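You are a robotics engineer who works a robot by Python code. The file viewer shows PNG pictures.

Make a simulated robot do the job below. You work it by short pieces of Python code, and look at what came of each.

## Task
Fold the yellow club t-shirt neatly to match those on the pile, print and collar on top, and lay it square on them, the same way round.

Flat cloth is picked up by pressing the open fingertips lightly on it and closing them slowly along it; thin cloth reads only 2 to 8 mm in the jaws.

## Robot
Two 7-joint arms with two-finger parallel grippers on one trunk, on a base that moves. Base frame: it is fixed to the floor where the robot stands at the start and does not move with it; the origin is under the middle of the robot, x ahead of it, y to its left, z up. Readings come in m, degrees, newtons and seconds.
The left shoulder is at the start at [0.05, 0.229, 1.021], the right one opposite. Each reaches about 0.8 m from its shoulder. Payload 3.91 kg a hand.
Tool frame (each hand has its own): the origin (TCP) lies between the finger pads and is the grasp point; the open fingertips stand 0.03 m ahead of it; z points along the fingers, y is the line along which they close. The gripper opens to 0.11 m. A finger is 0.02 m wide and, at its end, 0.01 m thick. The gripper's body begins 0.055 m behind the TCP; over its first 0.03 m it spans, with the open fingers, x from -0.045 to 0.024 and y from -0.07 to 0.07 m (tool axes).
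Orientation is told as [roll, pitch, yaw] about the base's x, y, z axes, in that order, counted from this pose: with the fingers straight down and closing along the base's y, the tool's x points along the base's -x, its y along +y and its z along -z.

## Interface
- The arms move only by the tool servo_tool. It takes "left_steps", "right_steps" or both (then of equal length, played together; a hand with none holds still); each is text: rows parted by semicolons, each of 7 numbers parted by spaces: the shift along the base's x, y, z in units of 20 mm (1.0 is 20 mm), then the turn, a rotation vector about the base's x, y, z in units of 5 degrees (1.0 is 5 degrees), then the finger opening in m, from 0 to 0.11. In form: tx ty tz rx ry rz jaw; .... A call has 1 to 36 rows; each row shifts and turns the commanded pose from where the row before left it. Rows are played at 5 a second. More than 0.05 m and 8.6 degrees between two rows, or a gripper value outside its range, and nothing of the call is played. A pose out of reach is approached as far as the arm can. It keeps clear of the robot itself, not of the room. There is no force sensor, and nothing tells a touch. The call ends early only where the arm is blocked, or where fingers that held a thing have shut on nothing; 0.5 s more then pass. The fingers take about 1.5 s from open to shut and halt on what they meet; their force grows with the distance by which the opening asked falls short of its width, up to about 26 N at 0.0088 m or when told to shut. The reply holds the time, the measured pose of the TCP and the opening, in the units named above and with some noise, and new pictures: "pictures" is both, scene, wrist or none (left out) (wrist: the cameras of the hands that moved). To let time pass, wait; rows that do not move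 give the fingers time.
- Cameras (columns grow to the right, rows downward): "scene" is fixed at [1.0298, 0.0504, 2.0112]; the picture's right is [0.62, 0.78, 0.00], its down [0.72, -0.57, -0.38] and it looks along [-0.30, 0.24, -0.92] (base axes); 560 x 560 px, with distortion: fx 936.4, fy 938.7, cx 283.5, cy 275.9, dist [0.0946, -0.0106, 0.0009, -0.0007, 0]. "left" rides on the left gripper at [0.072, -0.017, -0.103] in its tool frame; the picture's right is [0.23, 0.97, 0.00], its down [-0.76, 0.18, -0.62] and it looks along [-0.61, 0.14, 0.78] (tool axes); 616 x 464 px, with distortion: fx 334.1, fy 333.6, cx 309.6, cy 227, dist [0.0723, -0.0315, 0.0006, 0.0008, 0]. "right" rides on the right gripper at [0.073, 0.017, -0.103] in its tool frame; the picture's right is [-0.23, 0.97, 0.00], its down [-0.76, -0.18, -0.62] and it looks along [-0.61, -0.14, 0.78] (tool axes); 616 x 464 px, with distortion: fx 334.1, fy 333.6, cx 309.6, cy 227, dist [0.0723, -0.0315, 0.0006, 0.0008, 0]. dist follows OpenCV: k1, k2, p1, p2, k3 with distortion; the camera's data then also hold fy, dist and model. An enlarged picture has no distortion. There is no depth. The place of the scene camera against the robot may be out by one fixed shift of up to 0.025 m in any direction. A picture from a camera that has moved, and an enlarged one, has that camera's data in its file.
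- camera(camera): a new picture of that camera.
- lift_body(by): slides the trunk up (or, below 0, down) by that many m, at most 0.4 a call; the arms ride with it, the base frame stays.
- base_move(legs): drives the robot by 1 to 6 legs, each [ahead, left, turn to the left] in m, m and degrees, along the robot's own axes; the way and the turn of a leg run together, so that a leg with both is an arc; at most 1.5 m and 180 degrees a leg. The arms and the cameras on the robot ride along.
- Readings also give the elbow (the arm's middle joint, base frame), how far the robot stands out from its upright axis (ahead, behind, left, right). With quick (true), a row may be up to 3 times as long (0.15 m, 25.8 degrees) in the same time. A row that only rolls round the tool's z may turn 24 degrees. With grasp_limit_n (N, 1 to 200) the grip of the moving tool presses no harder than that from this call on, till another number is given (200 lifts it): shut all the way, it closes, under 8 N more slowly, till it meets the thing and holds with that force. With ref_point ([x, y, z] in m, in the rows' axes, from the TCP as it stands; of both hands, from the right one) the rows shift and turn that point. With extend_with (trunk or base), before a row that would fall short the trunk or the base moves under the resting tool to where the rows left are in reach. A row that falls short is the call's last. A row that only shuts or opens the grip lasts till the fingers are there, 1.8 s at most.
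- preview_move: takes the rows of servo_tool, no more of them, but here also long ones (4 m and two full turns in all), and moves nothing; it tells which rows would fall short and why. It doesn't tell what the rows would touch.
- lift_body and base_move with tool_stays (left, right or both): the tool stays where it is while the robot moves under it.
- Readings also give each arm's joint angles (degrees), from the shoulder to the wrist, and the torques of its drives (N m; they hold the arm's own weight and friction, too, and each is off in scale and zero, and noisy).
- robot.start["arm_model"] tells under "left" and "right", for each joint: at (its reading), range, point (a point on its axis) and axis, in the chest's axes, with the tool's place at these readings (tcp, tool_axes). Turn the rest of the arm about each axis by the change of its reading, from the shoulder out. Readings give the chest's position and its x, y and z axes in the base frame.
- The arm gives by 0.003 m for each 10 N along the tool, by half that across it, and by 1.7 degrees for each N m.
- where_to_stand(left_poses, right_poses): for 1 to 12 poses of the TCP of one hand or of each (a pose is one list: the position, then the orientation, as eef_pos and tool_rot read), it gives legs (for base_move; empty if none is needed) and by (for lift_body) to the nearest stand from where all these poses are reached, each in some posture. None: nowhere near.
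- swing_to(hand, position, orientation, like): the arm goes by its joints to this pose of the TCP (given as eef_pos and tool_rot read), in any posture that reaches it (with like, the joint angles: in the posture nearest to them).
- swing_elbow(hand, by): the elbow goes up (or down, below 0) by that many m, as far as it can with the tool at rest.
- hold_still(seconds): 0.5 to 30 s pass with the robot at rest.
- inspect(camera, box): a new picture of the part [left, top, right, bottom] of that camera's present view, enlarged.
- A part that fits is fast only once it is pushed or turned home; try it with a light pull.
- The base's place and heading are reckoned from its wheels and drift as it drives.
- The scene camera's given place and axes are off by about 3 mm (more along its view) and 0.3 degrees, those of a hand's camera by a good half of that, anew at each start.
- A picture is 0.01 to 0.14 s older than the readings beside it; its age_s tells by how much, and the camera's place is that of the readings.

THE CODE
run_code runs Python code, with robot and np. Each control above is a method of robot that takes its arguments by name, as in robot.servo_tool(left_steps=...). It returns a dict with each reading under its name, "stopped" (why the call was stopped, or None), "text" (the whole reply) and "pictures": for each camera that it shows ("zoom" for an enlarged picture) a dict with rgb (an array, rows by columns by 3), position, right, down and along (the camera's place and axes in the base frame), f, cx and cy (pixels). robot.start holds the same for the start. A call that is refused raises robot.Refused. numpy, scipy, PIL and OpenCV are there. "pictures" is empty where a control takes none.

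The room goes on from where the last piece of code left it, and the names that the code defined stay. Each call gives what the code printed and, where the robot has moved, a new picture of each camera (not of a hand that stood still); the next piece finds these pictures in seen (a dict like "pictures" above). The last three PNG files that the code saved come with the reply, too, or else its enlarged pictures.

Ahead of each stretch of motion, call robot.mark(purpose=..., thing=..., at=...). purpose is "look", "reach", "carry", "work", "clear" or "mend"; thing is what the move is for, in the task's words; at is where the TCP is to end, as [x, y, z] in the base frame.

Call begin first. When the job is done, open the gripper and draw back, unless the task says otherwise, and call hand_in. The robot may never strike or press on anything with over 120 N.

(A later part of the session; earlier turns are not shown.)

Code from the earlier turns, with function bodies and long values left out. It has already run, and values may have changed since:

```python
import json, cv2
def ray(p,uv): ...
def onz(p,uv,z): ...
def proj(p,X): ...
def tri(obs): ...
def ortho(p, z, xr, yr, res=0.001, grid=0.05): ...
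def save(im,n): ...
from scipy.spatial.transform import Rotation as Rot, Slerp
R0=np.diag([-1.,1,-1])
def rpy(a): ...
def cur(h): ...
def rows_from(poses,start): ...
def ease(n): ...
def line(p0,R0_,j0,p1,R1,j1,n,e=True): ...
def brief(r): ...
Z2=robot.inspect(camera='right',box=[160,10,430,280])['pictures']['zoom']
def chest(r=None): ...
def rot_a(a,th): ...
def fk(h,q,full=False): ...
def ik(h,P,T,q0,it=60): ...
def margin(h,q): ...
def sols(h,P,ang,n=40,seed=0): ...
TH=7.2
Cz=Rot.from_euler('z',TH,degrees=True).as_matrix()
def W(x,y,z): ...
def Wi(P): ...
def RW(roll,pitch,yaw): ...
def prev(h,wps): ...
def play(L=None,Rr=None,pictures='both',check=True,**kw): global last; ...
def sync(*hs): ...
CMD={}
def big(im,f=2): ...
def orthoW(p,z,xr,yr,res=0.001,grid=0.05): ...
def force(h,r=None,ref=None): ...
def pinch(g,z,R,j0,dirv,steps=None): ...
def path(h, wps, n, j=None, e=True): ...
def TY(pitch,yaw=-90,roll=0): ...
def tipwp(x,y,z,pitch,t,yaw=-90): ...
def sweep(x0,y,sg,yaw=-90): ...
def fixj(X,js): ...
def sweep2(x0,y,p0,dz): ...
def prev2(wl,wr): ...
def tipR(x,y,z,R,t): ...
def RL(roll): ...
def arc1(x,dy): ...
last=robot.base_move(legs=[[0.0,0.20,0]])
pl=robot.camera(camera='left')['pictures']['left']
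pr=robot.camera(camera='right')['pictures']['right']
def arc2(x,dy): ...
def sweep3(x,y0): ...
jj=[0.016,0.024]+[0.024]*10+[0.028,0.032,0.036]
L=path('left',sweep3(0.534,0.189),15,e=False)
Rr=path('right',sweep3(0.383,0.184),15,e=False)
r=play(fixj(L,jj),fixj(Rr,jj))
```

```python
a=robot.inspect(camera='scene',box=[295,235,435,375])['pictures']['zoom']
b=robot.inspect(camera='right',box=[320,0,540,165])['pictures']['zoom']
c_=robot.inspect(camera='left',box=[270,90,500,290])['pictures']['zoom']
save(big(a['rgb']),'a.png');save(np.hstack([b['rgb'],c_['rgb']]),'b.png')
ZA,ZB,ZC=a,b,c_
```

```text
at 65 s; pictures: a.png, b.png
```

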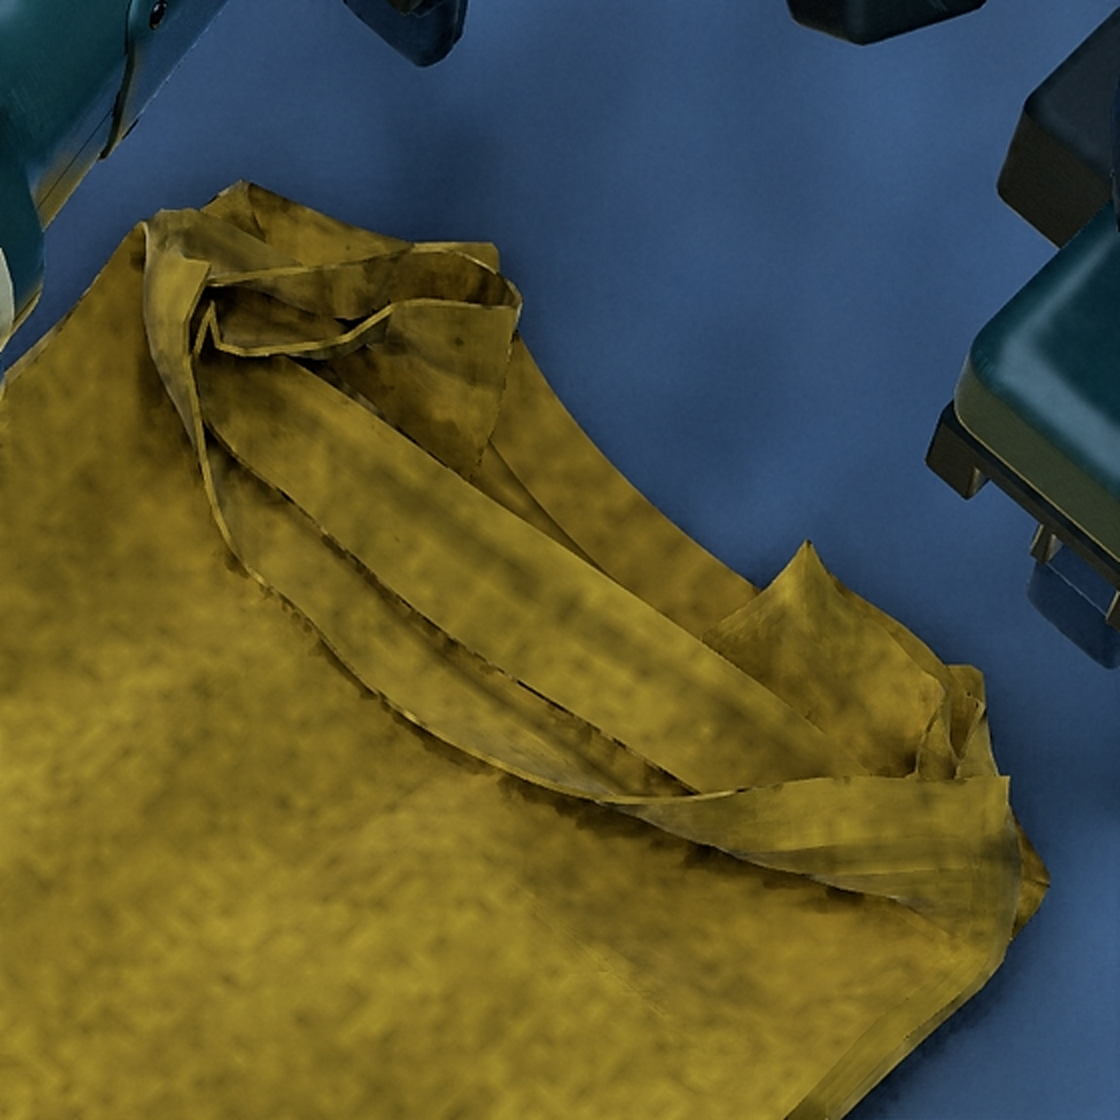

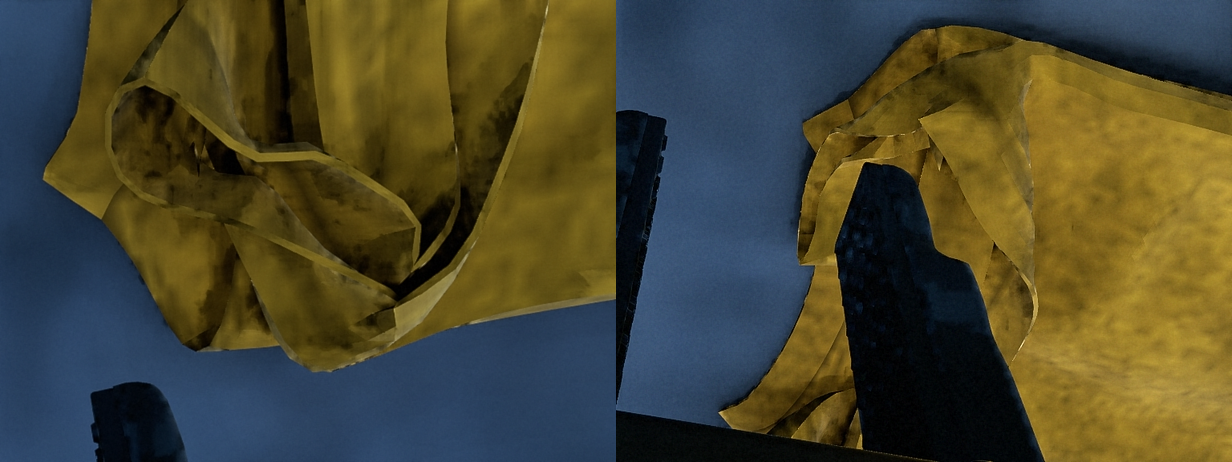

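```python
PS,Pl,Pr=seen['scene'],seen['left'],seen['right']
def shifted(p,d):
    q=dict(p);q['position']=np.array(p['position'])+Cz@np.array(d);return q
# collar tips lie on the table
sN=Wi(onz(ZA,(496/2,244/2),0.782))[0];rN=Wi(onz(ZB,(44,178),0.782))[0];lN=Wi(onz(ZC,(719-616,412),0.782))[0]
sF=Wi(onz(ZA,(984/2,668/2),0.782))[0];lF=Wi(onz(ZC,(803-616,124),0.782))[0]
print(sN,rN,lN,sF,lF)
ZBs=shifted(ZB,sN-rN);ZCs=shifted(ZC,(sN-lN+sF-lF)/2);Pls=shifted(Pl,(sN-lN+sF-lF)/2);Prs=shifted(Pr,sN-rN)
print('far flap tip',Wi(tri([(ZA,(404,270.5)),(ZCs,(184,263))])[0]))
ZS=robot.inspect(camera='scene',box=[220,240,440,460])['pictures']['zoom']
ZL=robot.inspect(camera='left',box=[400,100,616,310])['pictures']['zoom'];ZLs=shifted(ZL,(sN-lN+sF-lF)/2)
def hp(im):
    g=im[...,:2].astype(np.float32).mean(2);return cv2.GaussianBlur(g,(0,0),1.2)-cv2.GaussianBlur(g,(0,0),6)
def height(pa,pb,x,y,h=0.02,zs=np.arange(0.78,0.83,0.001)):
    sc=[]
    for z in zs:
        A=hp(orthoW(pa,z,(x-h,x+h),(y-h,y+h),0.0005,0));B=hp(orthoW(pb,z,(x-h,x+h),(y-h,y+h),0.0005,0))
        m=cv2.matchTemplate(A,B[4:-4,4:-4],cv2.TM_CCOEFF_NORMED);sc.append(m.max())
    sc=np.array(sc);w=np.clip(sc-0.85*sc.max(),0,None)
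    return round(float((zs*w).sum()/w.sum()),4),round(float(sc.max()),2)
for y in (0.14,0.10,0.06):
    print(y,[height(ZS,ZLs,x,y) for x in (0.43,0.47,0.51)])
ims=[]
for z in (0.80,0.81):
    ims.append(np.hstack([orthoW(p,z,(0.34,0.57),(0.12,0.26),0.0004,0.02) for p in (ZA,ZBs,ZCs)]))
save(np.vstack(ims),'a.png')
```

```text
[0.40112906 0.24597811 0.782     ] [0.40625774 0.24481912 0.782     ] [0.40195951 0.25180087 0.782     ] [0.51621627 0.24643736 0.782     ] [0.51916443 0.25144709 0.782     ]
far flap tip [0.48092297 0.23770498 0.79581415]
0.14 [(0.8004, 0.19), (0.8083, 0.27), (0.8072, 0.72)]
0.1 [(0.7822, 0.22), (0.808, 0.46), (0.8063, 0.67)]
0.06 [(0.8002, 0.22), (0.8078, 0.41), (0.8064, 0.32)]
at 65 s; pictures: a.png
```

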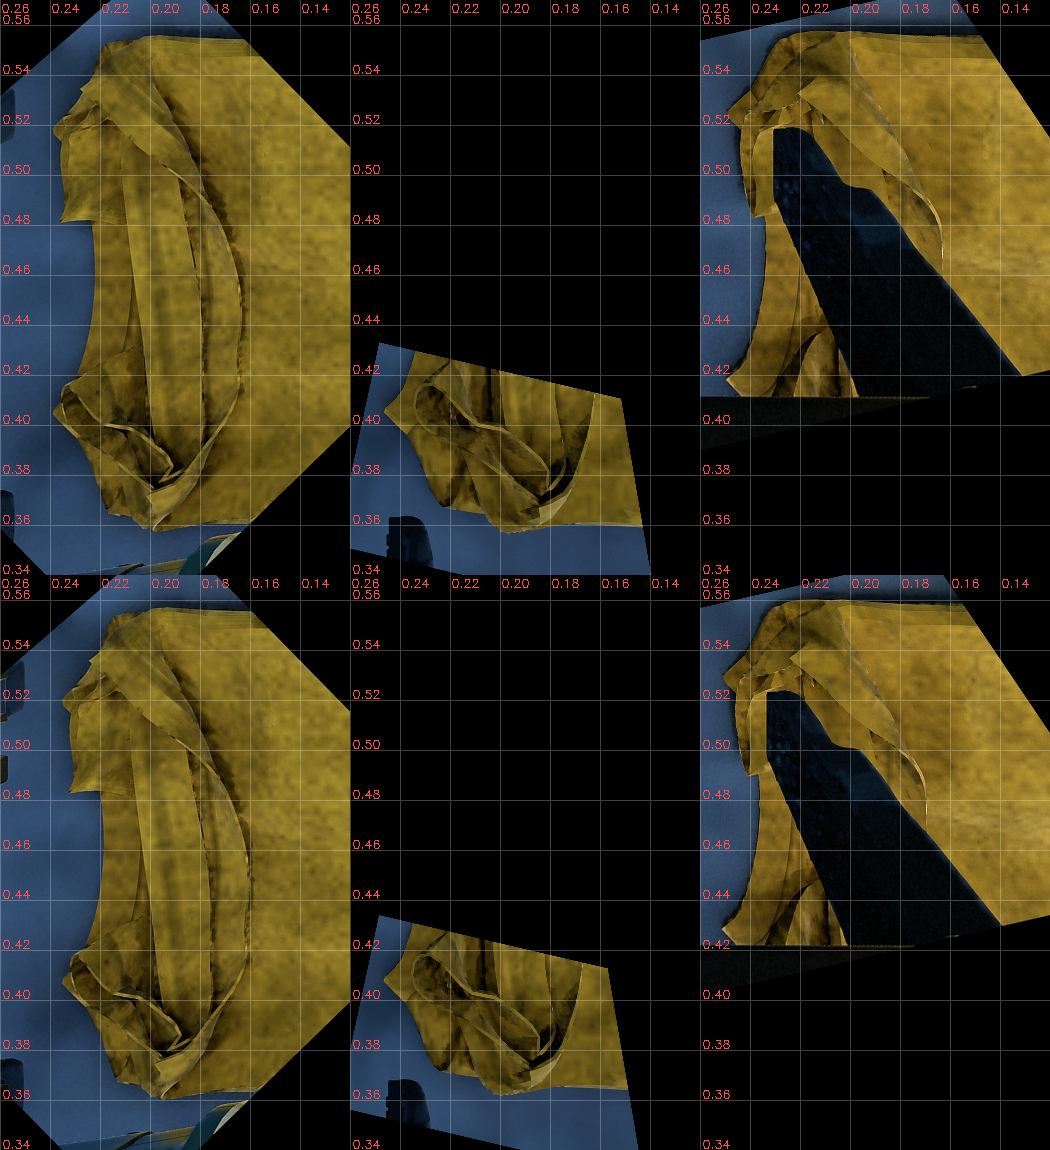

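```python
robot.mark(purpose="mend",thing="smooth out the turned-back hem of the yellow t-shirt",at=list(W(0.40,0.255,0.875)))
def mend(x,ys,pit):
    R=TY(pit,-180)
    return [tipR(x,ys+0.04,0.848,TY(pit*0.7,-180),4/22),tipR(x,ys,0.828,R,7/22),tipR(x,ys,0.804,R,10/22),tipR(x,ys+0.03,0.800,R,13.5/22),tipR(x,0.243,0.798,R,19/22),tipR(x,0.255,0.845,R,1)]
L=path('left',mend(0.503,0.161,12),22,e=False);Rr=path('right',mend(0.403,0.151,-12),22,e=False)
jj=[0.026,0.014]+[0.0]*20
r=play(fixj(L,jj),fixj(Rr,jj))
if r:
    save(orthoW(last['pictures']['scene'],0.795,(0.25,0.7),(-0.15,0.35),0.0006),'b.png')
    save(big(robot.inspect(camera='scene',box=[295,225,445,375])['pictures']['zoom']['rgb']),'a.png')
```

```text
t 70.3 stopped None
left [0.7887, 0.4823, 0.8745] [0.2, -11.9, -173.0] w 0.0 elb [0.6351, 0.7179, 1.0521] q [96.7, 35.4, -92.0, 96.2, 106.1, -96.8, -118.3] tq [13.62, 0.09, 6.88, -0.19, 0.31, -0.13, 0.05]
right [0.676, 0.4689, 0.8751] [-0.1, 12.0, -172.7] w 0.0 elb [0.718, 0.1819, 1.1279] q [111.2, -10.9, -98.6, 96.0, -82.0, 78.6, 105.1] tq [9.97, 3.27, 6.04, -1.42, -0.19, -0.04, 0.09]
base [0.3714, 0.2897, 6.9] chest [0.3713, 0.2918, 1.0216]
left W [0.5097 0.2554 0.8745] err mm [0.5 0.4 0.2] deg [-0.2 -0.1 -0.2]
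right W [0.3962 0.2563 0.8751] err mm [-0.5  1.3  0.8] deg [0.1 0.  0.1]
at 70 s; pictures: scene, right, left, b.png, a.png
```

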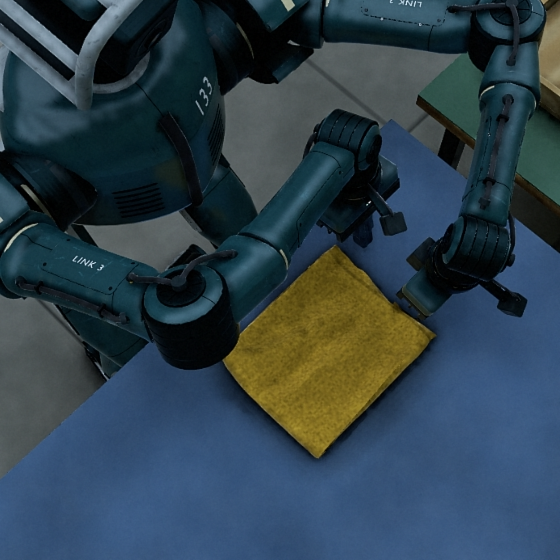

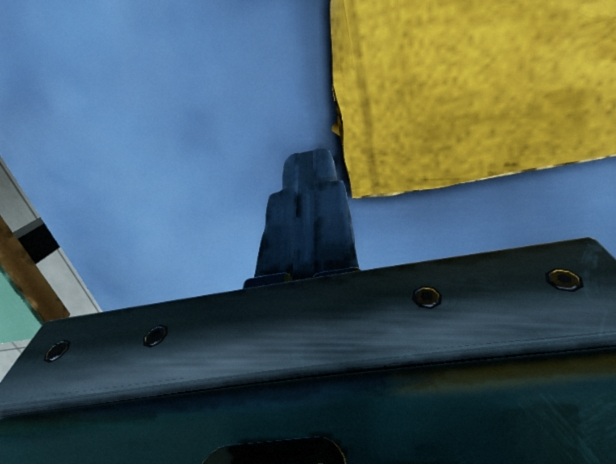

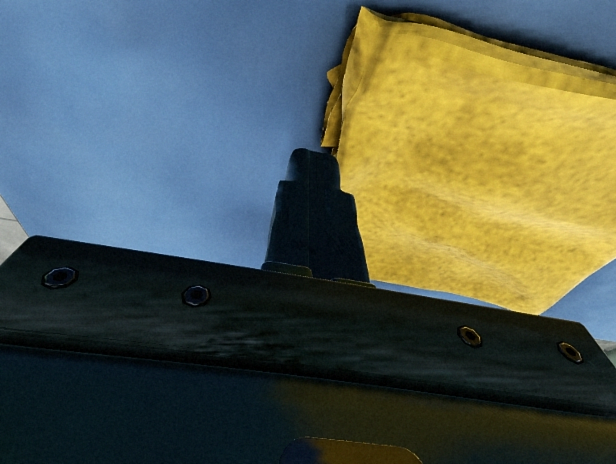

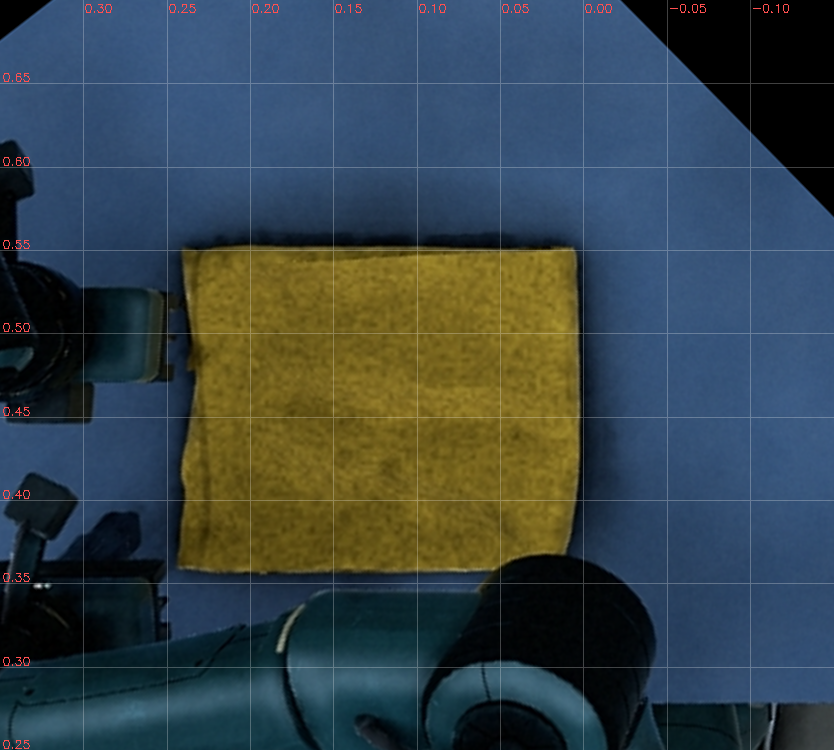

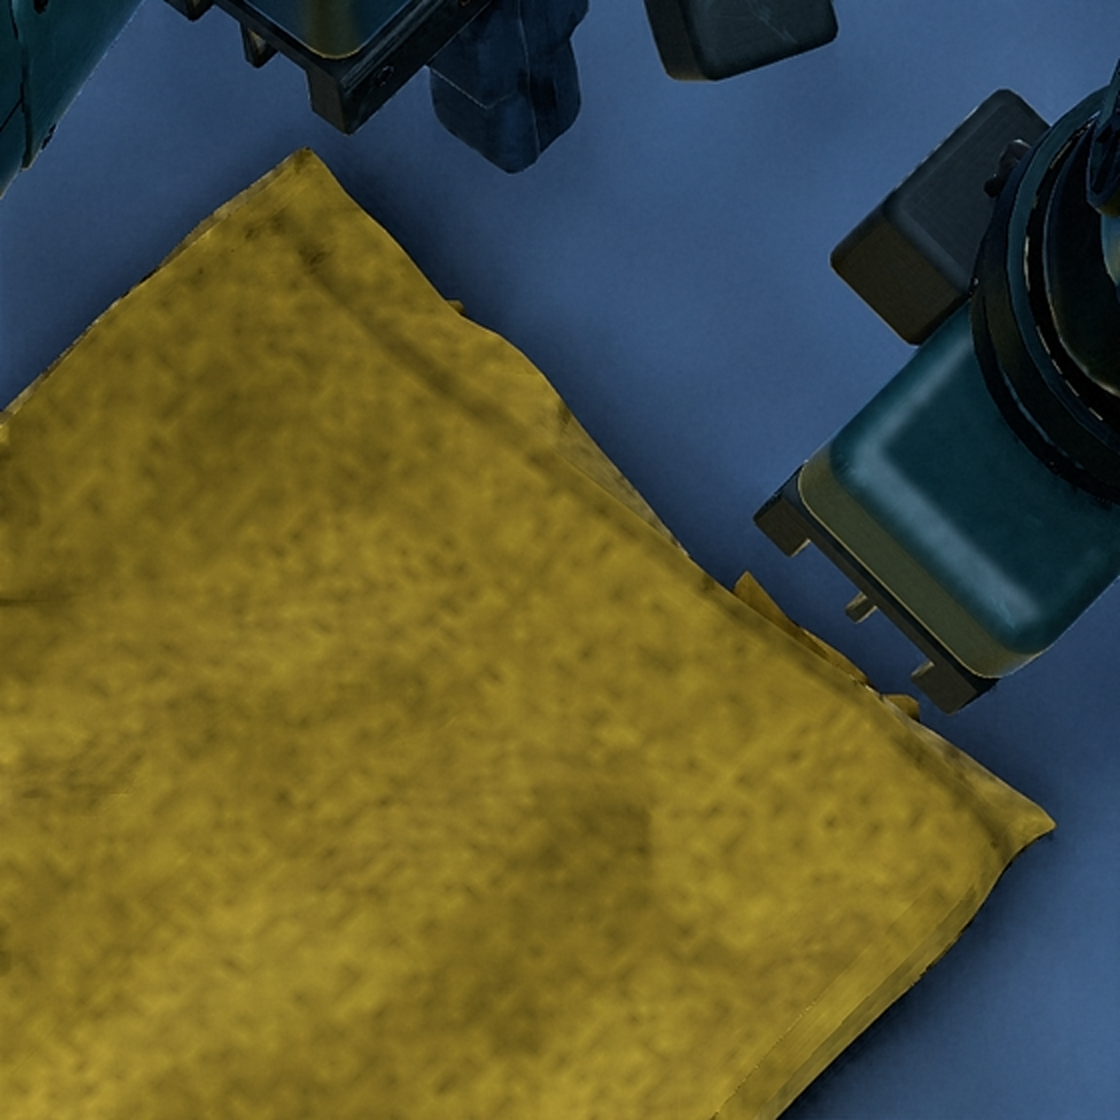

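```python
RG=RL(14)
robot.mark(purpose="reach",thing="folded edge of the yellow t-shirt",at=list(W(0.385,0.016,0.82)))
L=path('left',[tipR(0.52,0.15,0.855,TY(6,-180,6),0.45),tipR(0.531,0.024,0.835,RG,1)],10,j=[0,0.025,0.038])
Rr=path('right',[tipR(0.393,0.15,0.855,TY(-6,-180,6),0.45),tipR(0.385,0.022,0.835,RG,1)],10,j=[0,0.025,0.038])
jj=[0,0.014,0.02,0.026,0.032]+[0.038]*5
r=play(fixj(L,jj),fixj(Rr,jj))
if r:
    Pl=r['pictures']['left'];Pr=r['pictures']['right']
    save(np.hstack([orthoW(p,0.793,(0.32,0.58),(-0.05,0.12),0.0004,0.02) for p in (Pl,Pr,r['pictures']['scene'])]),'a.png')
```

```text
t 72.8 stopped None
left [0.8398, 0.2487, 0.8642] [-14.1, 0.2, -172.6] w 0.0374 elb [0.6952, 0.463, 1.064] q [98.7, -14.7, -97.9, 56.9, 97.9, -99.5, -109.1] tq [13.72, 1.13, 5.05, -1.06, -0.16, -0.06, 0.04]
right [0.6948, 0.2288, 0.8641] [-13.8, 0.1, -172.8] w 0.0374 elb [0.6911, -0.116, 1.0759] q [104.7, 47.2, -99.4, 133.5, -80.5, 70.4, 84.5] tq [9.86, -1.25, 5.87, -0.73, 0.14, -0.22, 0.09]
base [0.3714, 0.2898, 6.9] chest [0.3711, 0.2919, 1.0217]
left W [0.5312 0.0173 0.8642] err mm [0.2 0.5 0.1] deg [ 0.1 -0.2  0.2]
right W [0.3848 0.0157 0.8641] err mm [-0.2  1.  -0. ] deg [-0.2 -0.1 -0. ]
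at 73 s; pictures: scene, right, left, a.png
```

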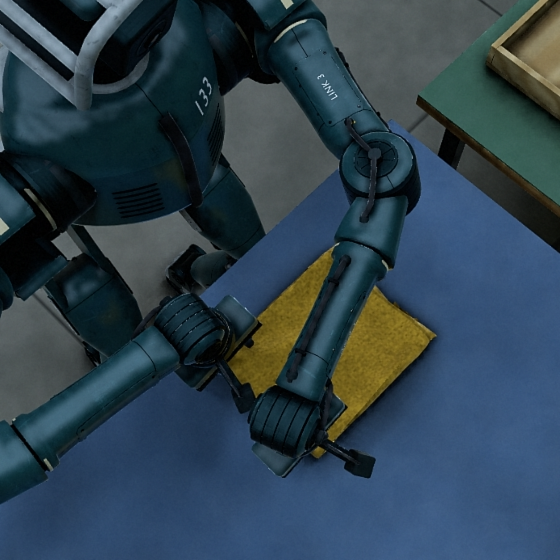

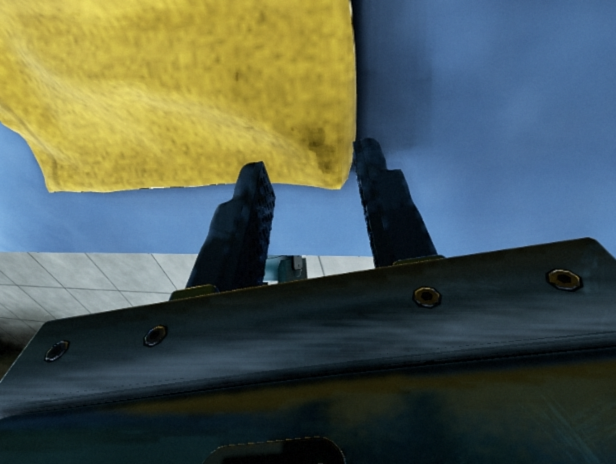

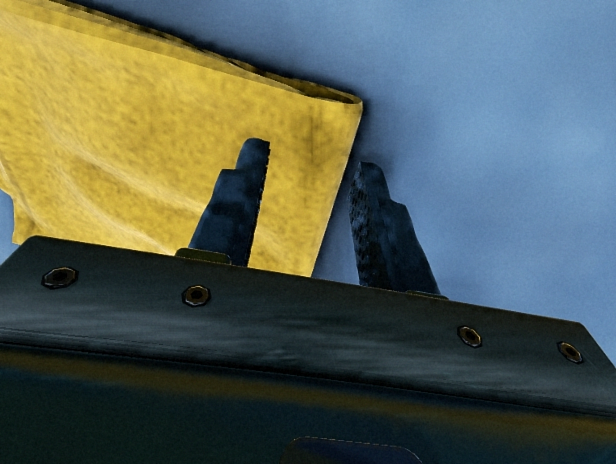

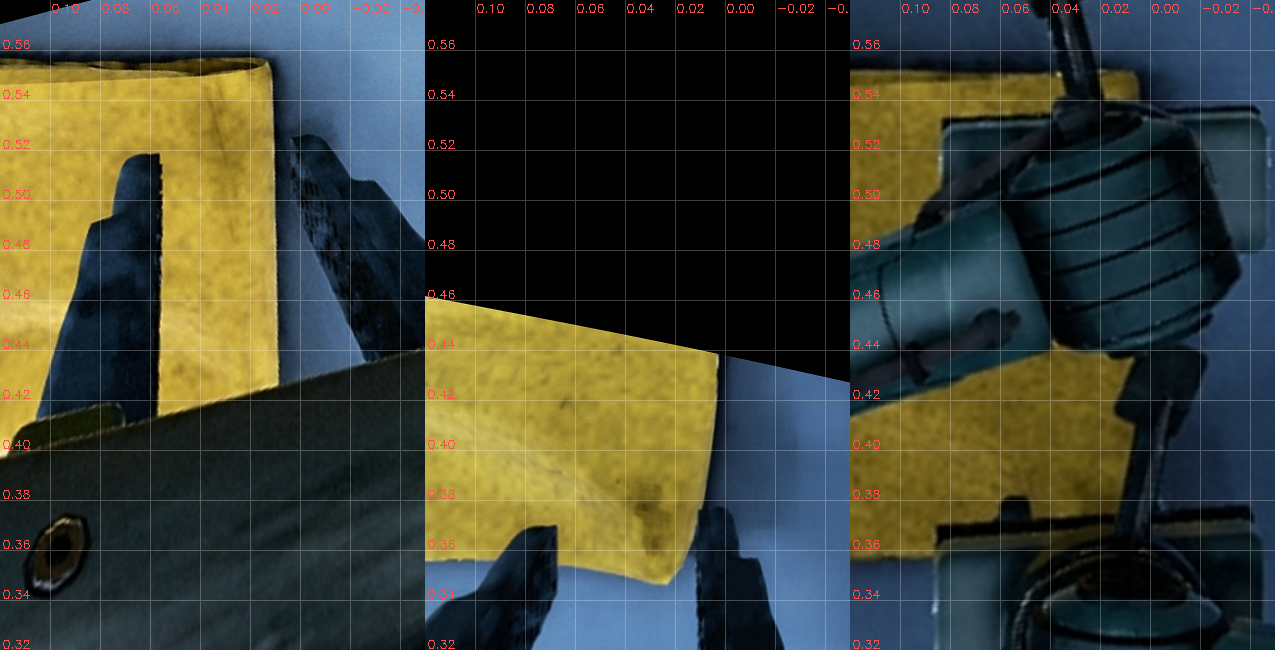

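```python
Zl2=robot.inspect(camera='left',box=[180,40,400,205])['pictures']['zoom']
Zr2=robot.inspect(camera='right',box=[180,40,400,205])['pictures']['zoom']
save(np.hstack([Zl2['rgb'],Zr2['rgb']]),'a.png')
Zl2s=shifted(Zl2,(sN-lN+sF-lF)/2);Zr2s=shifted(Zr2,sN-rN)
for x,y in[(0.535,0.04),(0.53,0.06),(0.5,0.028),(0.53,0.08)]: print(x,y,height(ZS,Zl2s,x,y,0.012),height(ZLs,Zl2s,x,y,0.012))
for x,y in[(0.39,0.04),(0.40,0.06),(0.41,0.03)]: print(x,y,height(ZS,Zr2s,x,y,0.012))
```

```text
0.535 0.04 (0.8206, 0.31) (0.7953, 0.18)
0.53 0.06 (0.7953, 0.34) (0.7888, 0.22)
0.5 0.028 (0.7851, 0.28) (0.7953, 0.26)
0.53 0.08 (0.808, 0.31) (0.7838, 0.27)
0.39 0.04 (0.8257, 0.23)
0.4 0.06 (0.8075, 0.2)
0.41 0.03 (0.829, 0.57)
at 73 s; pictures: a.png
```

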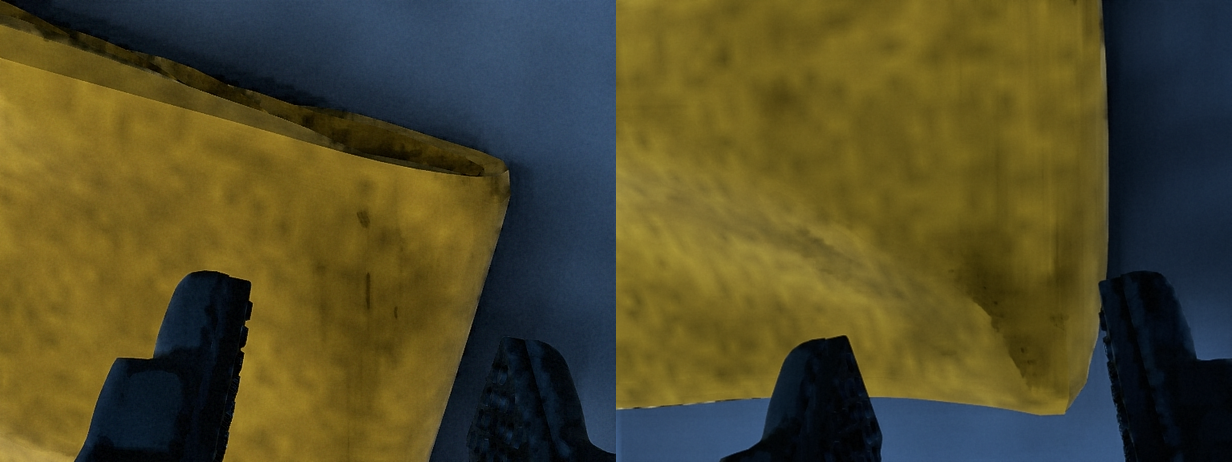

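```python
tl=np.array([0.531,0.028,0.7905]);tr=np.array([0.388,0.0238,0.789])
r0=last
r=play(path('left',[tipR(*tl,RG,1)],5,j=0.038),path('right',[tipR(*tr,RG,1)],5,j=0.038))
a=robot.inspect(camera='left',box=[180,60,420,240])['pictures']['zoom'];b=robot.inspect(camera='right',box=[180,60,420,240])['pictures']['zoom']
save(np.hstack([a['rgb'],b['rgb']]),'a.png')
```

```text
t 74.1 stopped None
left [0.8388, 0.2528, 0.8198] [-14.0, 0.2, -172.6] w 0.0374 elb [0.698, 0.467, 1.0431] q [94.9, -14.0, -101.3, 58.6, 96.1, -95.1, -108.1] tq [13.71, 1.11, 5.06, -0.82, -0.13, -0.12, 0.06]
right [0.6972, 0.2311, 0.818] [-13.8, 0.1, -172.8] w 0.0374 elb [0.6991, -0.11, 1.056] q [100.1, 45.8, -104.9, 133.0, -89.0, 65.9, 85.6] tq [9.72, -0.8, 5.33, 0.4, 0.02, -0.34, 0.16]
base [0.3714, 0.2897, 6.9] chest [0.3713, 0.2918, 1.021]
left W [0.5307 0.0215 0.8198] err mm [-0.3  0.7  0.2] deg [ 0.  -0.2  0.2]
right W [0.3875 0.0177 0.818 ] err mm [-0.5  1.1 -0.1] deg [-0.2 -0.1 -0. ]
at 74 s; pictures: scene, right, left, a.png
```

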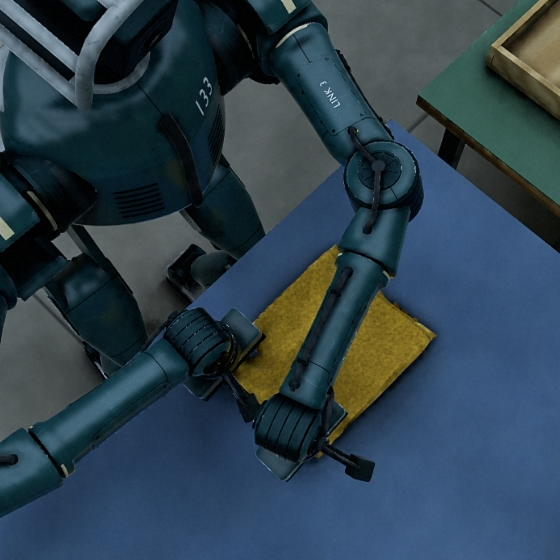

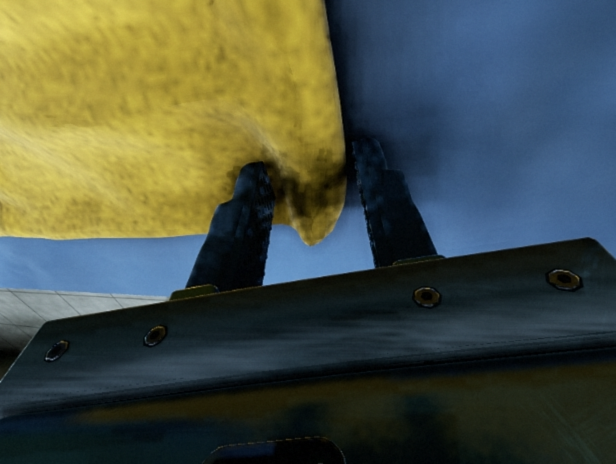

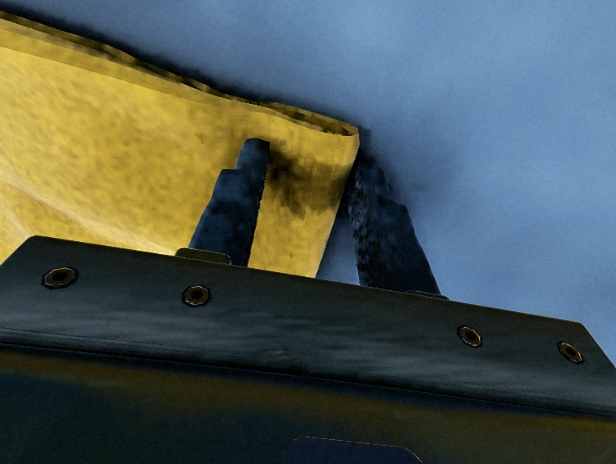

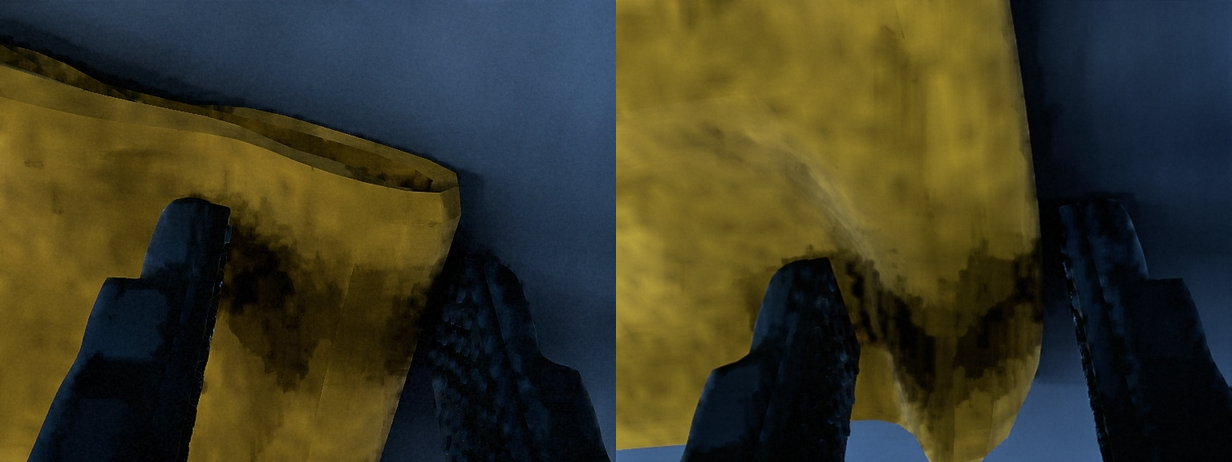

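```python
robot.mark(purpose="work",thing="pinch the folded edge of the yellow t-shirt",at=list(W(0.388,0.032,0.82)))
js=[0.033,0.028,0.023,0.018,0.013,0,0]
def pinch2(t0,z1):
    out=[]
    for j in js:
        f=(0.038-max(j,0.009))/0.029
        p,R,_=tipR(t0[0],t0[1]+0.014*f,t0[2]+(z1-t0[2])*f,RL(14-4*f),0)
        out.append((W(*p),R,j))
    return out
r=play(pinch2(tl,0.7915),pinch2(tr,0.790))
a=robot.inspect(camera='left',box=[180,60,420,240])['pictures']['zoom'];b=robot.inspect(camera='right',box=[180,60,420,240])['pictures']['zoom']
save(np.hstack([a['rgb'],b['rgb']]),'a.png')
```

```text
t 75.9 stopped None
left [0.8374, 0.2679, 0.8227] [-10.0, 0.2, -172.7] w 0.0081 elb [0.7019, 0.5001, 1.0439] q [95.0, -7.9, -99.6, 66.0, 95.8, -92.2, -106.5] tq [12.89, 0.05, 4.64, -0.87, -0.06, -0.05, -0.06]
right [0.6964, 0.2466, 0.8208] [-9.9, 0.0, -172.8] w 0.0083 elb [0.716, -0.08, 1.0648] q [101.2, 39.4, -104.4, 130.7, -88.0, 69.1, 89.7] tq [9.75, -0.57, 5.62, 0.54, 0.17, -0.24, 0.08]
base [0.3714, 0.2897, 6.9] chest [0.371, 0.2917, 1.0211]
left W [0.5312 0.0366 0.8227] err mm [ 0.2 -0.2  1.7] deg [ 0.  -0.2  0.1]
right W [0.3886 0.0332 0.8208] err mm [0.6 0.6 1.3] deg [-0.1 -0.  -0. ]
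at 76 s; pictures: scene, right, left, a.png
```

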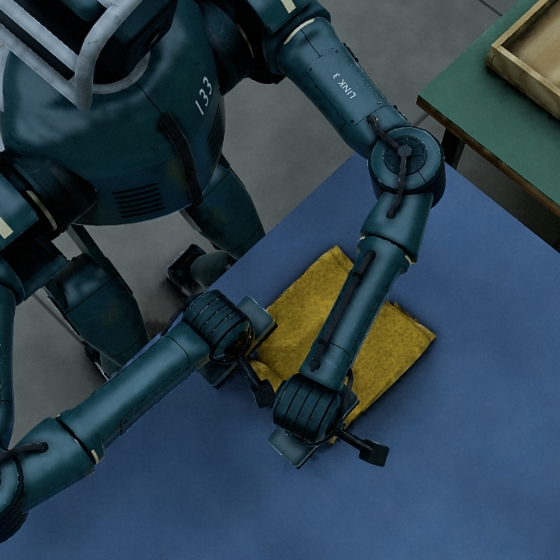

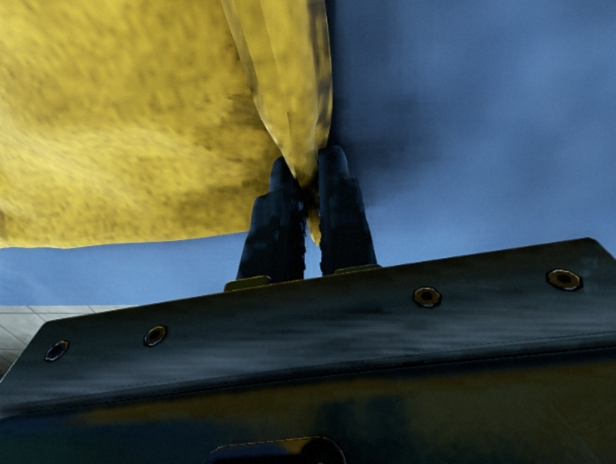

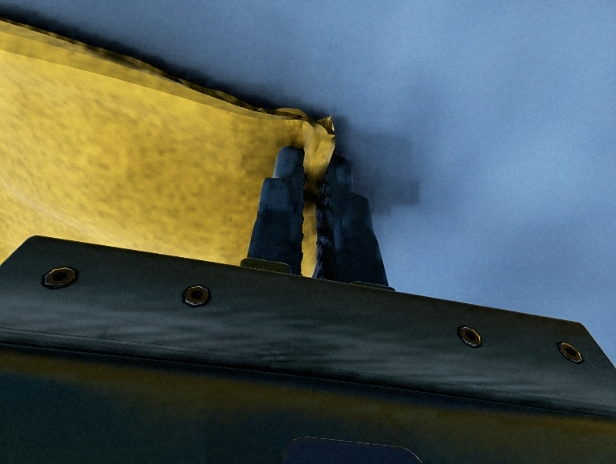

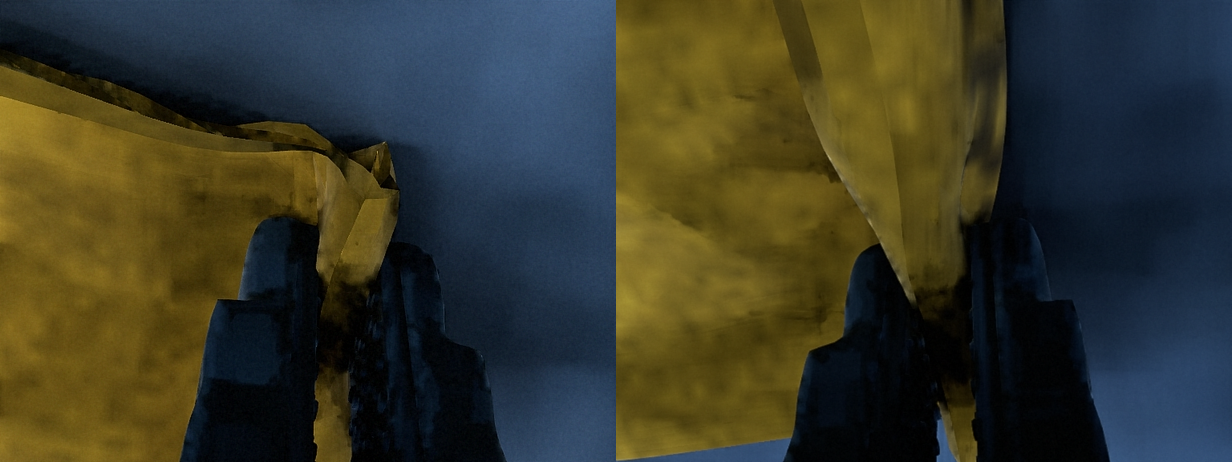

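```python
robot.mark(purpose="carry",thing="folded yellow t-shirt to the pile",at=list(W(0.33,-0.61,0.865)))
def lift(x,dy): return [tipR(x,0.045+dy,0.82,RL(8),0.2),tipR(x,0.075+dy,0.90,RL(4),0.6),tipR(x,0.125+dy,0.975,RL(0),1)]
r=play(path('left',lift(0.531,0.002),13),path('right',lift(0.388,-0.002),13))
```

```text
t 78.9 stopped None
left [0.8263, 0.3573, 1.0054] [-0.3, 0.1, -172.6] w 0.0074 elb [0.674, 0.6071, 1.128] q [109.9, 12.5, -85.6, 79.2, 107.6, -102.1, -110.2] tq [14.27, 0.16, 5.89, -2.46, -0.21, 0.04, -0.02]
right [0.6849, 0.3362, 1.0053] [-0.2, 0.0, -173.0] w 0.0079 elb [0.714, 0.0371, 1.179] q [121.0, 15.8, -87.9, 106.8, -58.4, 91.0, 91.8] tq [9.71, 0.61, 6.42, -1.98, 0.27, -0.15, 0.02]
base [0.3714, 0.2897, 6.9] chest [0.3713, 0.2914, 1.0215]
left W [0.5314 0.1267 1.0054] err mm [ 0.4 -0.3  0.4] deg [ 0.3 -0.1  0.2]
right W [0.3884 0.1235 1.0053] err mm [0.4 0.5 0.3] deg [ 0.2  0.  -0.2]
at 79 s; pictures: scene, right, left
```

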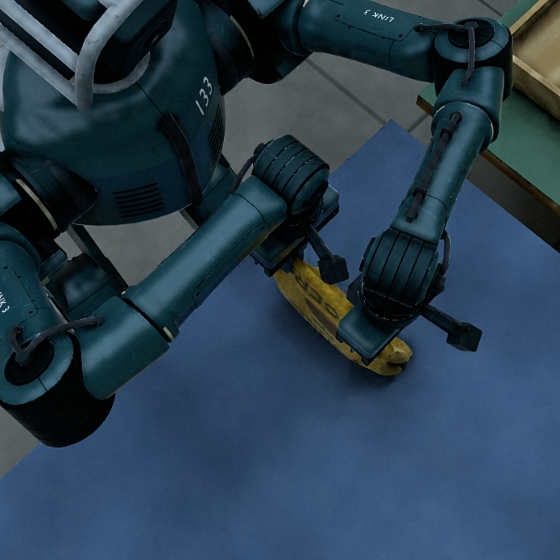

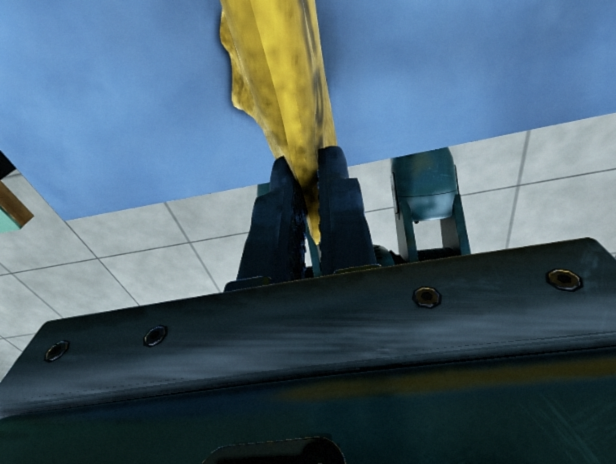

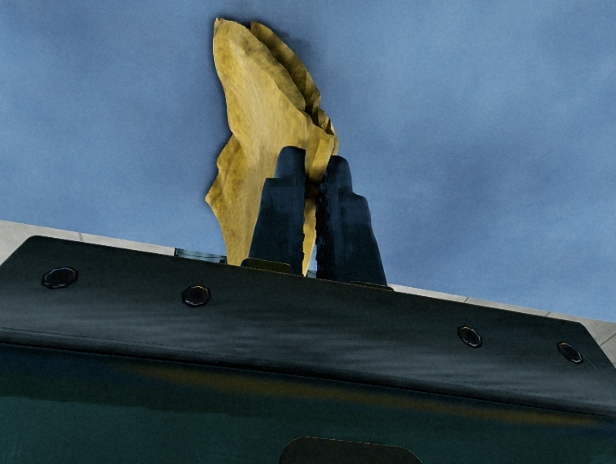

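```python
last=robot.lift_body(by=0.12);brief(last);sync()
a=robot.inspect(camera='scene',box=[230,190,450,410])['pictures']['zoom']
pl=robot.camera(camera='left')['pictures']['left'];pr=robot.camera(camera='right')['pictures']['right']
save(a['rgb'],'a.png')
print([Wi(cur(h)[0]).round(4) for h in('left','right')],Wi(last['chest position']))
```

```text
t 81.2 stopped None
left [0.8264, 0.3573, 1.1239] [-0.3, 0.1, -172.6] w 0.0074 elb [0.6738, 0.6071, 1.249] q [110.0, 12.6, -86.1, 79.4, 107.7, -101.6, -110.2] tq [14.62, 0.42, 6.57, -2.27, -0.14, 0.03, -0.08]
right [0.685, 0.3362, 1.1246] [-0.2, -0.1, -173.0] w 0.0079 elb [0.714, 0.0371, 1.3] q [121.1, 15.8, -88.3, 107.0, -58.4, 90.6, 91.8] tq [10.67, 0.75, 6.16, -2.27, 0.39, 0.05, 0.03]
base [0.3714, 0.2897, 6.9] chest [0.3714, 0.2916, 1.1426]
[array([0.5315, 0.1267, 1.1239]), array([0.3885, 0.1235, 1.1246])] [0.07182246 0.11853293 1.1426    ]
at 82 s; pictures: scene, right, left, a.png
```

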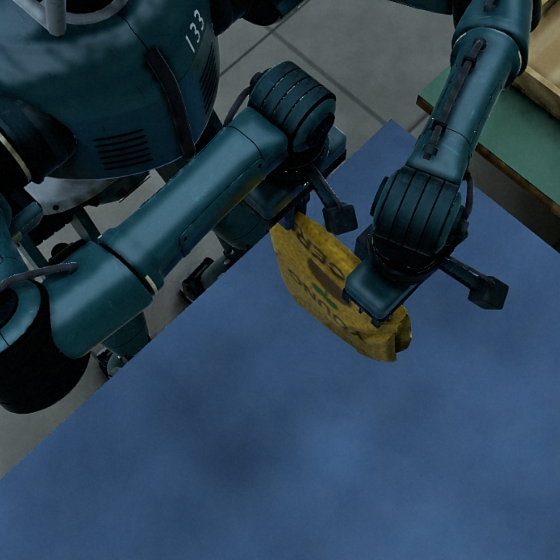

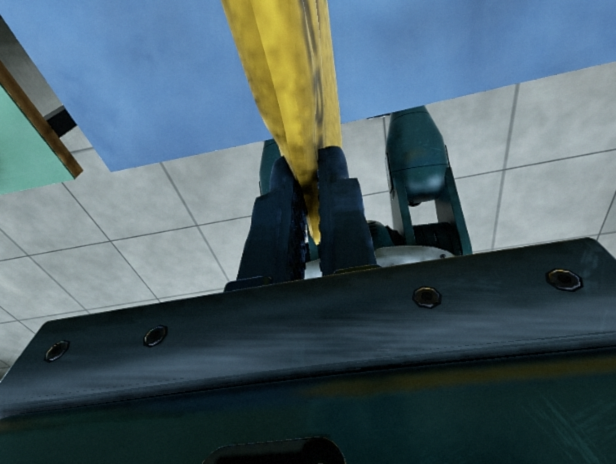

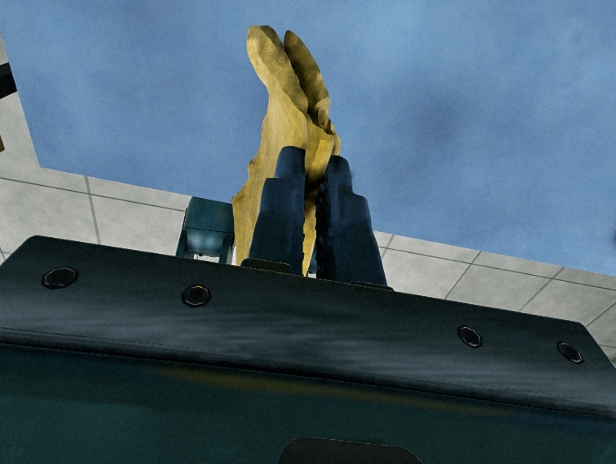

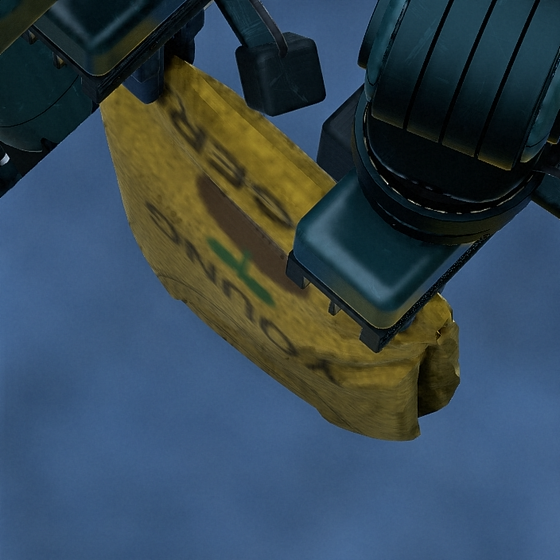

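```python
def tip_of(h):
    p,R=CMD[h];return Wi(p)+0.03*(Cz.T@R.as_matrix()@R0)[:,2]
tL,tR_=tip_of('left'),tip_of('right');m0=(tL+tR_)/2;HALF=np.linalg.norm((tL-tR_)[:2])/2
print(m0,HALF)
def pair(m,ang,pit,j=0.0):
    # ang: direction (deg, table frame) in which the print faces; pit: lean of the fingers toward that direction
    Rz=Rot.from_euler('z',ang,degrees=True)
    R=Rot.from_euler('z',TH,degrees=True)*Rz*rpy([0,-pit,0])*rpy([0,0,-90])
    off=Rz.apply([0,HALF,0]);out=[]
    for sg in(1,-1):
        p,_,_=tipR(*(np.array(m)+sg*off),R,0);out.append((W(*p),R,j))
    return out
n=20;m1=np.array([0.69,0.118,1.11])
PP=[pair(m0+(m1-m0)*t,-89.5+89.2*t,20*t) for t in ease(n)]
r=play([p[0] for p in PP],[p[1] for p in PP],pictures='scene')
if r:
    PS_turn=robot.inspect(camera='scene',box=[330,330,560,560])['pictures']['zoom'];save(PS_turn['rgb'],'a.png')
    c=Wi(last['chest position']);hd=last['robot x, y, heading'][2]-TH
    tgt=np.array([-0.07,-0.570]);dth=3.3-hd
    d=Rot.from_euler('z',-(hd+dth/2),degrees=True).apply([*(tgt-c[:2]),0]);print(d,dth)
    last=robot.base_move(legs=[[float(d[0]),float(d[1]),float(dth)]]);brief(last);sync()
    print([tip_of(h).round(4) for h in('left','right')],Wi(last['chest position']))
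```

```text
[0.46000417 0.12521357 1.09425034] 0.07153529406622648
t 87.3 stopped None
left [0.9661, 0.4389, 1.1396] [20.3, 0.1, -83.4] w 0.0072 elb [0.6691, 0.6119, 1.254] q [111.9, 13.6, -94.2, 61.2, 93.3, -87.5, -42.7] tq [15.85, -0.21, 5.79, -1.93, -0.23, 0.21, -0.05]
right [0.9822, 0.2966, 1.1388] [20.4, -0.2, -82.9] w 0.0079 elb [0.7411, 0.056, 1.244] q [109.7, 12.9, -89.9, 61.1, -90.7, 89.6, -42.0] tq [15.29, 0.51, 5.59, -1.12, -0.28, -0.42, 0.07]
base [0.3714, 0.2897, 6.9] chest [0.3712, 0.292, 1.1412]
left W [0.6803 0.1901 1.1396] err mm [0.2 0.5 1.4] deg [ 0.1 -0.3 -0.3]
right W [0.6784 0.0469 1.1388] err mm [-0.9  0.4  0.6] deg [-0.1 -0.4  0.2]
[-0.15966035 -0.68501015  0.        ] 3.5999999999999996
t 94.3 stopped None
left [0.9036, -0.2282, 1.1394] [20.2, 0.1, -80.6] w 0.0072 elb [0.5989, -0.0699, 1.2541] q [111.9, 13.6, -94.2, 61.3, 93.3, -87.5, -42.8] tq [15.61, 0.75, 5.83, -1.51, -0.25, 0.34, 0.09]
right [0.9273, -0.3694, 1.139] [20.4, -0.2, -80.2] w 0.0079 elb [0.6981, -0.6219, 1.244] q [109.7, 12.9, -89.9, 61.0, -90.7, 89.6, -41.9] tq [15.63, -0.08, 5.7, -0.73, -0.19, -0.37, 0.09]
base [0.3133, -0.4068, 9.6] chest [0.3171, -0.4046, 1.1411]
[array([ 0.545 , -0.4634,  1.1112]), array([ 0.5509, -0.6066,  1.1109])] [-0.06930637 -0.56537173  1.1411    ]
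at 95 s; pictures: scene, right, left, a.png
```

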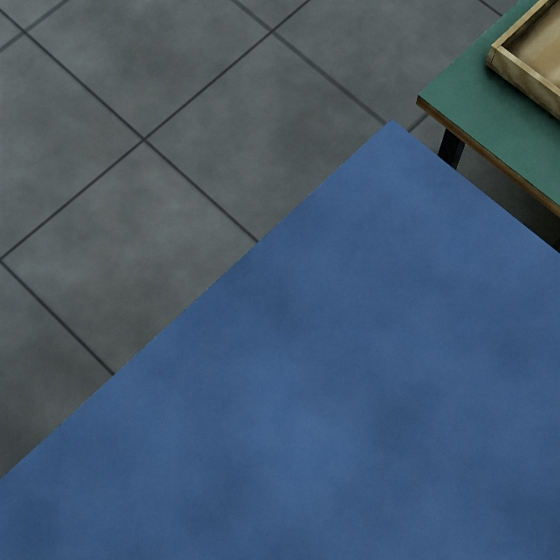

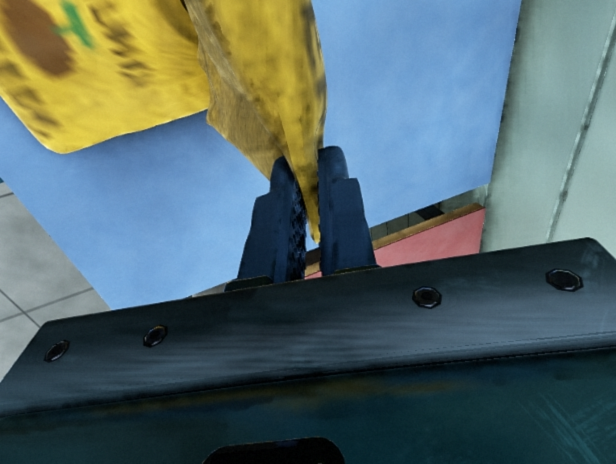

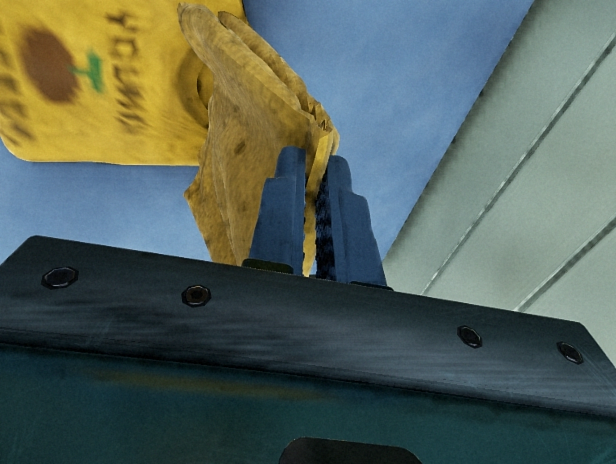

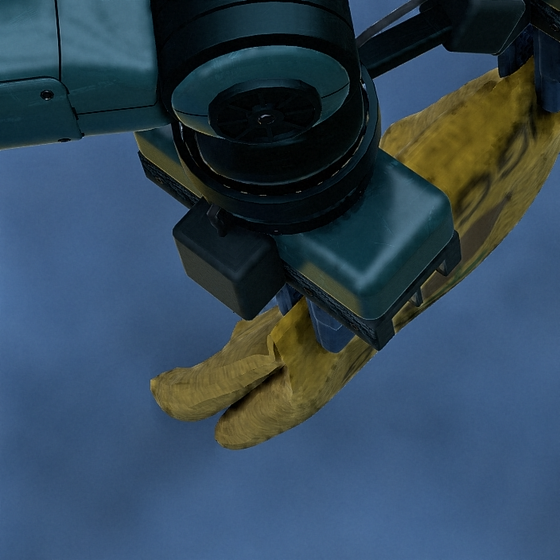

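```python
Pl,Pr=seen['left'],seen['right'];P9l,P9r=Pl,Pr
ims=[orthoW(p,0.828,(0.3,0.65),(-0.68,-0.40),0.0006,0.05) for p in (Z2,Pl,Pr)]
save(np.hstack(ims),'a.png')
a=robot.inspect(camera='left',box=[100,0,380,280])['pictures']['zoom'];b=robot.inspect(camera='right',box=[100,0,380,280])['pictures']['zoom']
save(np.hstack([a['rgb'],b['rgb']]),'b.png')
print('wall',Wi(onz(Pl,[(535,0),(385,258)],0.778)).round(3))
def rigid(pa,pb,z=0.828,xr=(0.345,0.50),yr=(-0.65,-0.52)):
    best=None
    A=orthoW(pa,z,(0.3,0.65),(-0.70,-0.40),0.001,0).astype(np.float32);B=orthoW(pb,z,(0.3,0.65),(-0.70,-0.40),0.001,0).astype(np.float32)
    A=A[...,1]-A[...,2];B=B[...,1]-B[...,2]
    r0,r1=int((0.65-xr[1])/.001),int((0.65-xr[0])/.001);c0,c1=int((-0.40-yr[1])/.001),int((-0.40-yr[0])/.001)
    for th in np.arange(-4,4.1,0.25):
        M=cv2.getRotationMatrix2D(((c0+c1)/2,(r0+r1)/2),th,1);Br=cv2.warpAffine(B,M,B.shape[::-1])
        m=cv2.matchTemplate(A,Br[r0:r1,c0:c1],cv2.TM_CCOEFF_NORMED);k=np.unravel_index(m.argmax(),m.shape)
        if best is None or m.max()>best[0]: best=(float(m.max()),-th,(k[0]-r0)*0.001,(k[1]-c0)*0.001)
    return best
print('left: score, turn, dx, dy',rigid(Z2,Pl,xr=(0.365,0.50),yr=(-0.65,-0.48)));print('right',rigid(Z2,Pr,xr=(0.365,0.50),yr=(-0.655,-0.55)))
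```

```text
wall [[ 1.002 -0.353  0.778]
 [ 0.996 -0.889  0.778]]
left: score, turn, dx, dy (0.9475813508033752, np.float64(-0.5), np.float64(0.002), np.float64(0.006))
right (0.9920549392700195, np.float64(-1.0), np.float64(0.003), np.float64(-0.003))
at 95 s; pictures: a.png, b.png
```

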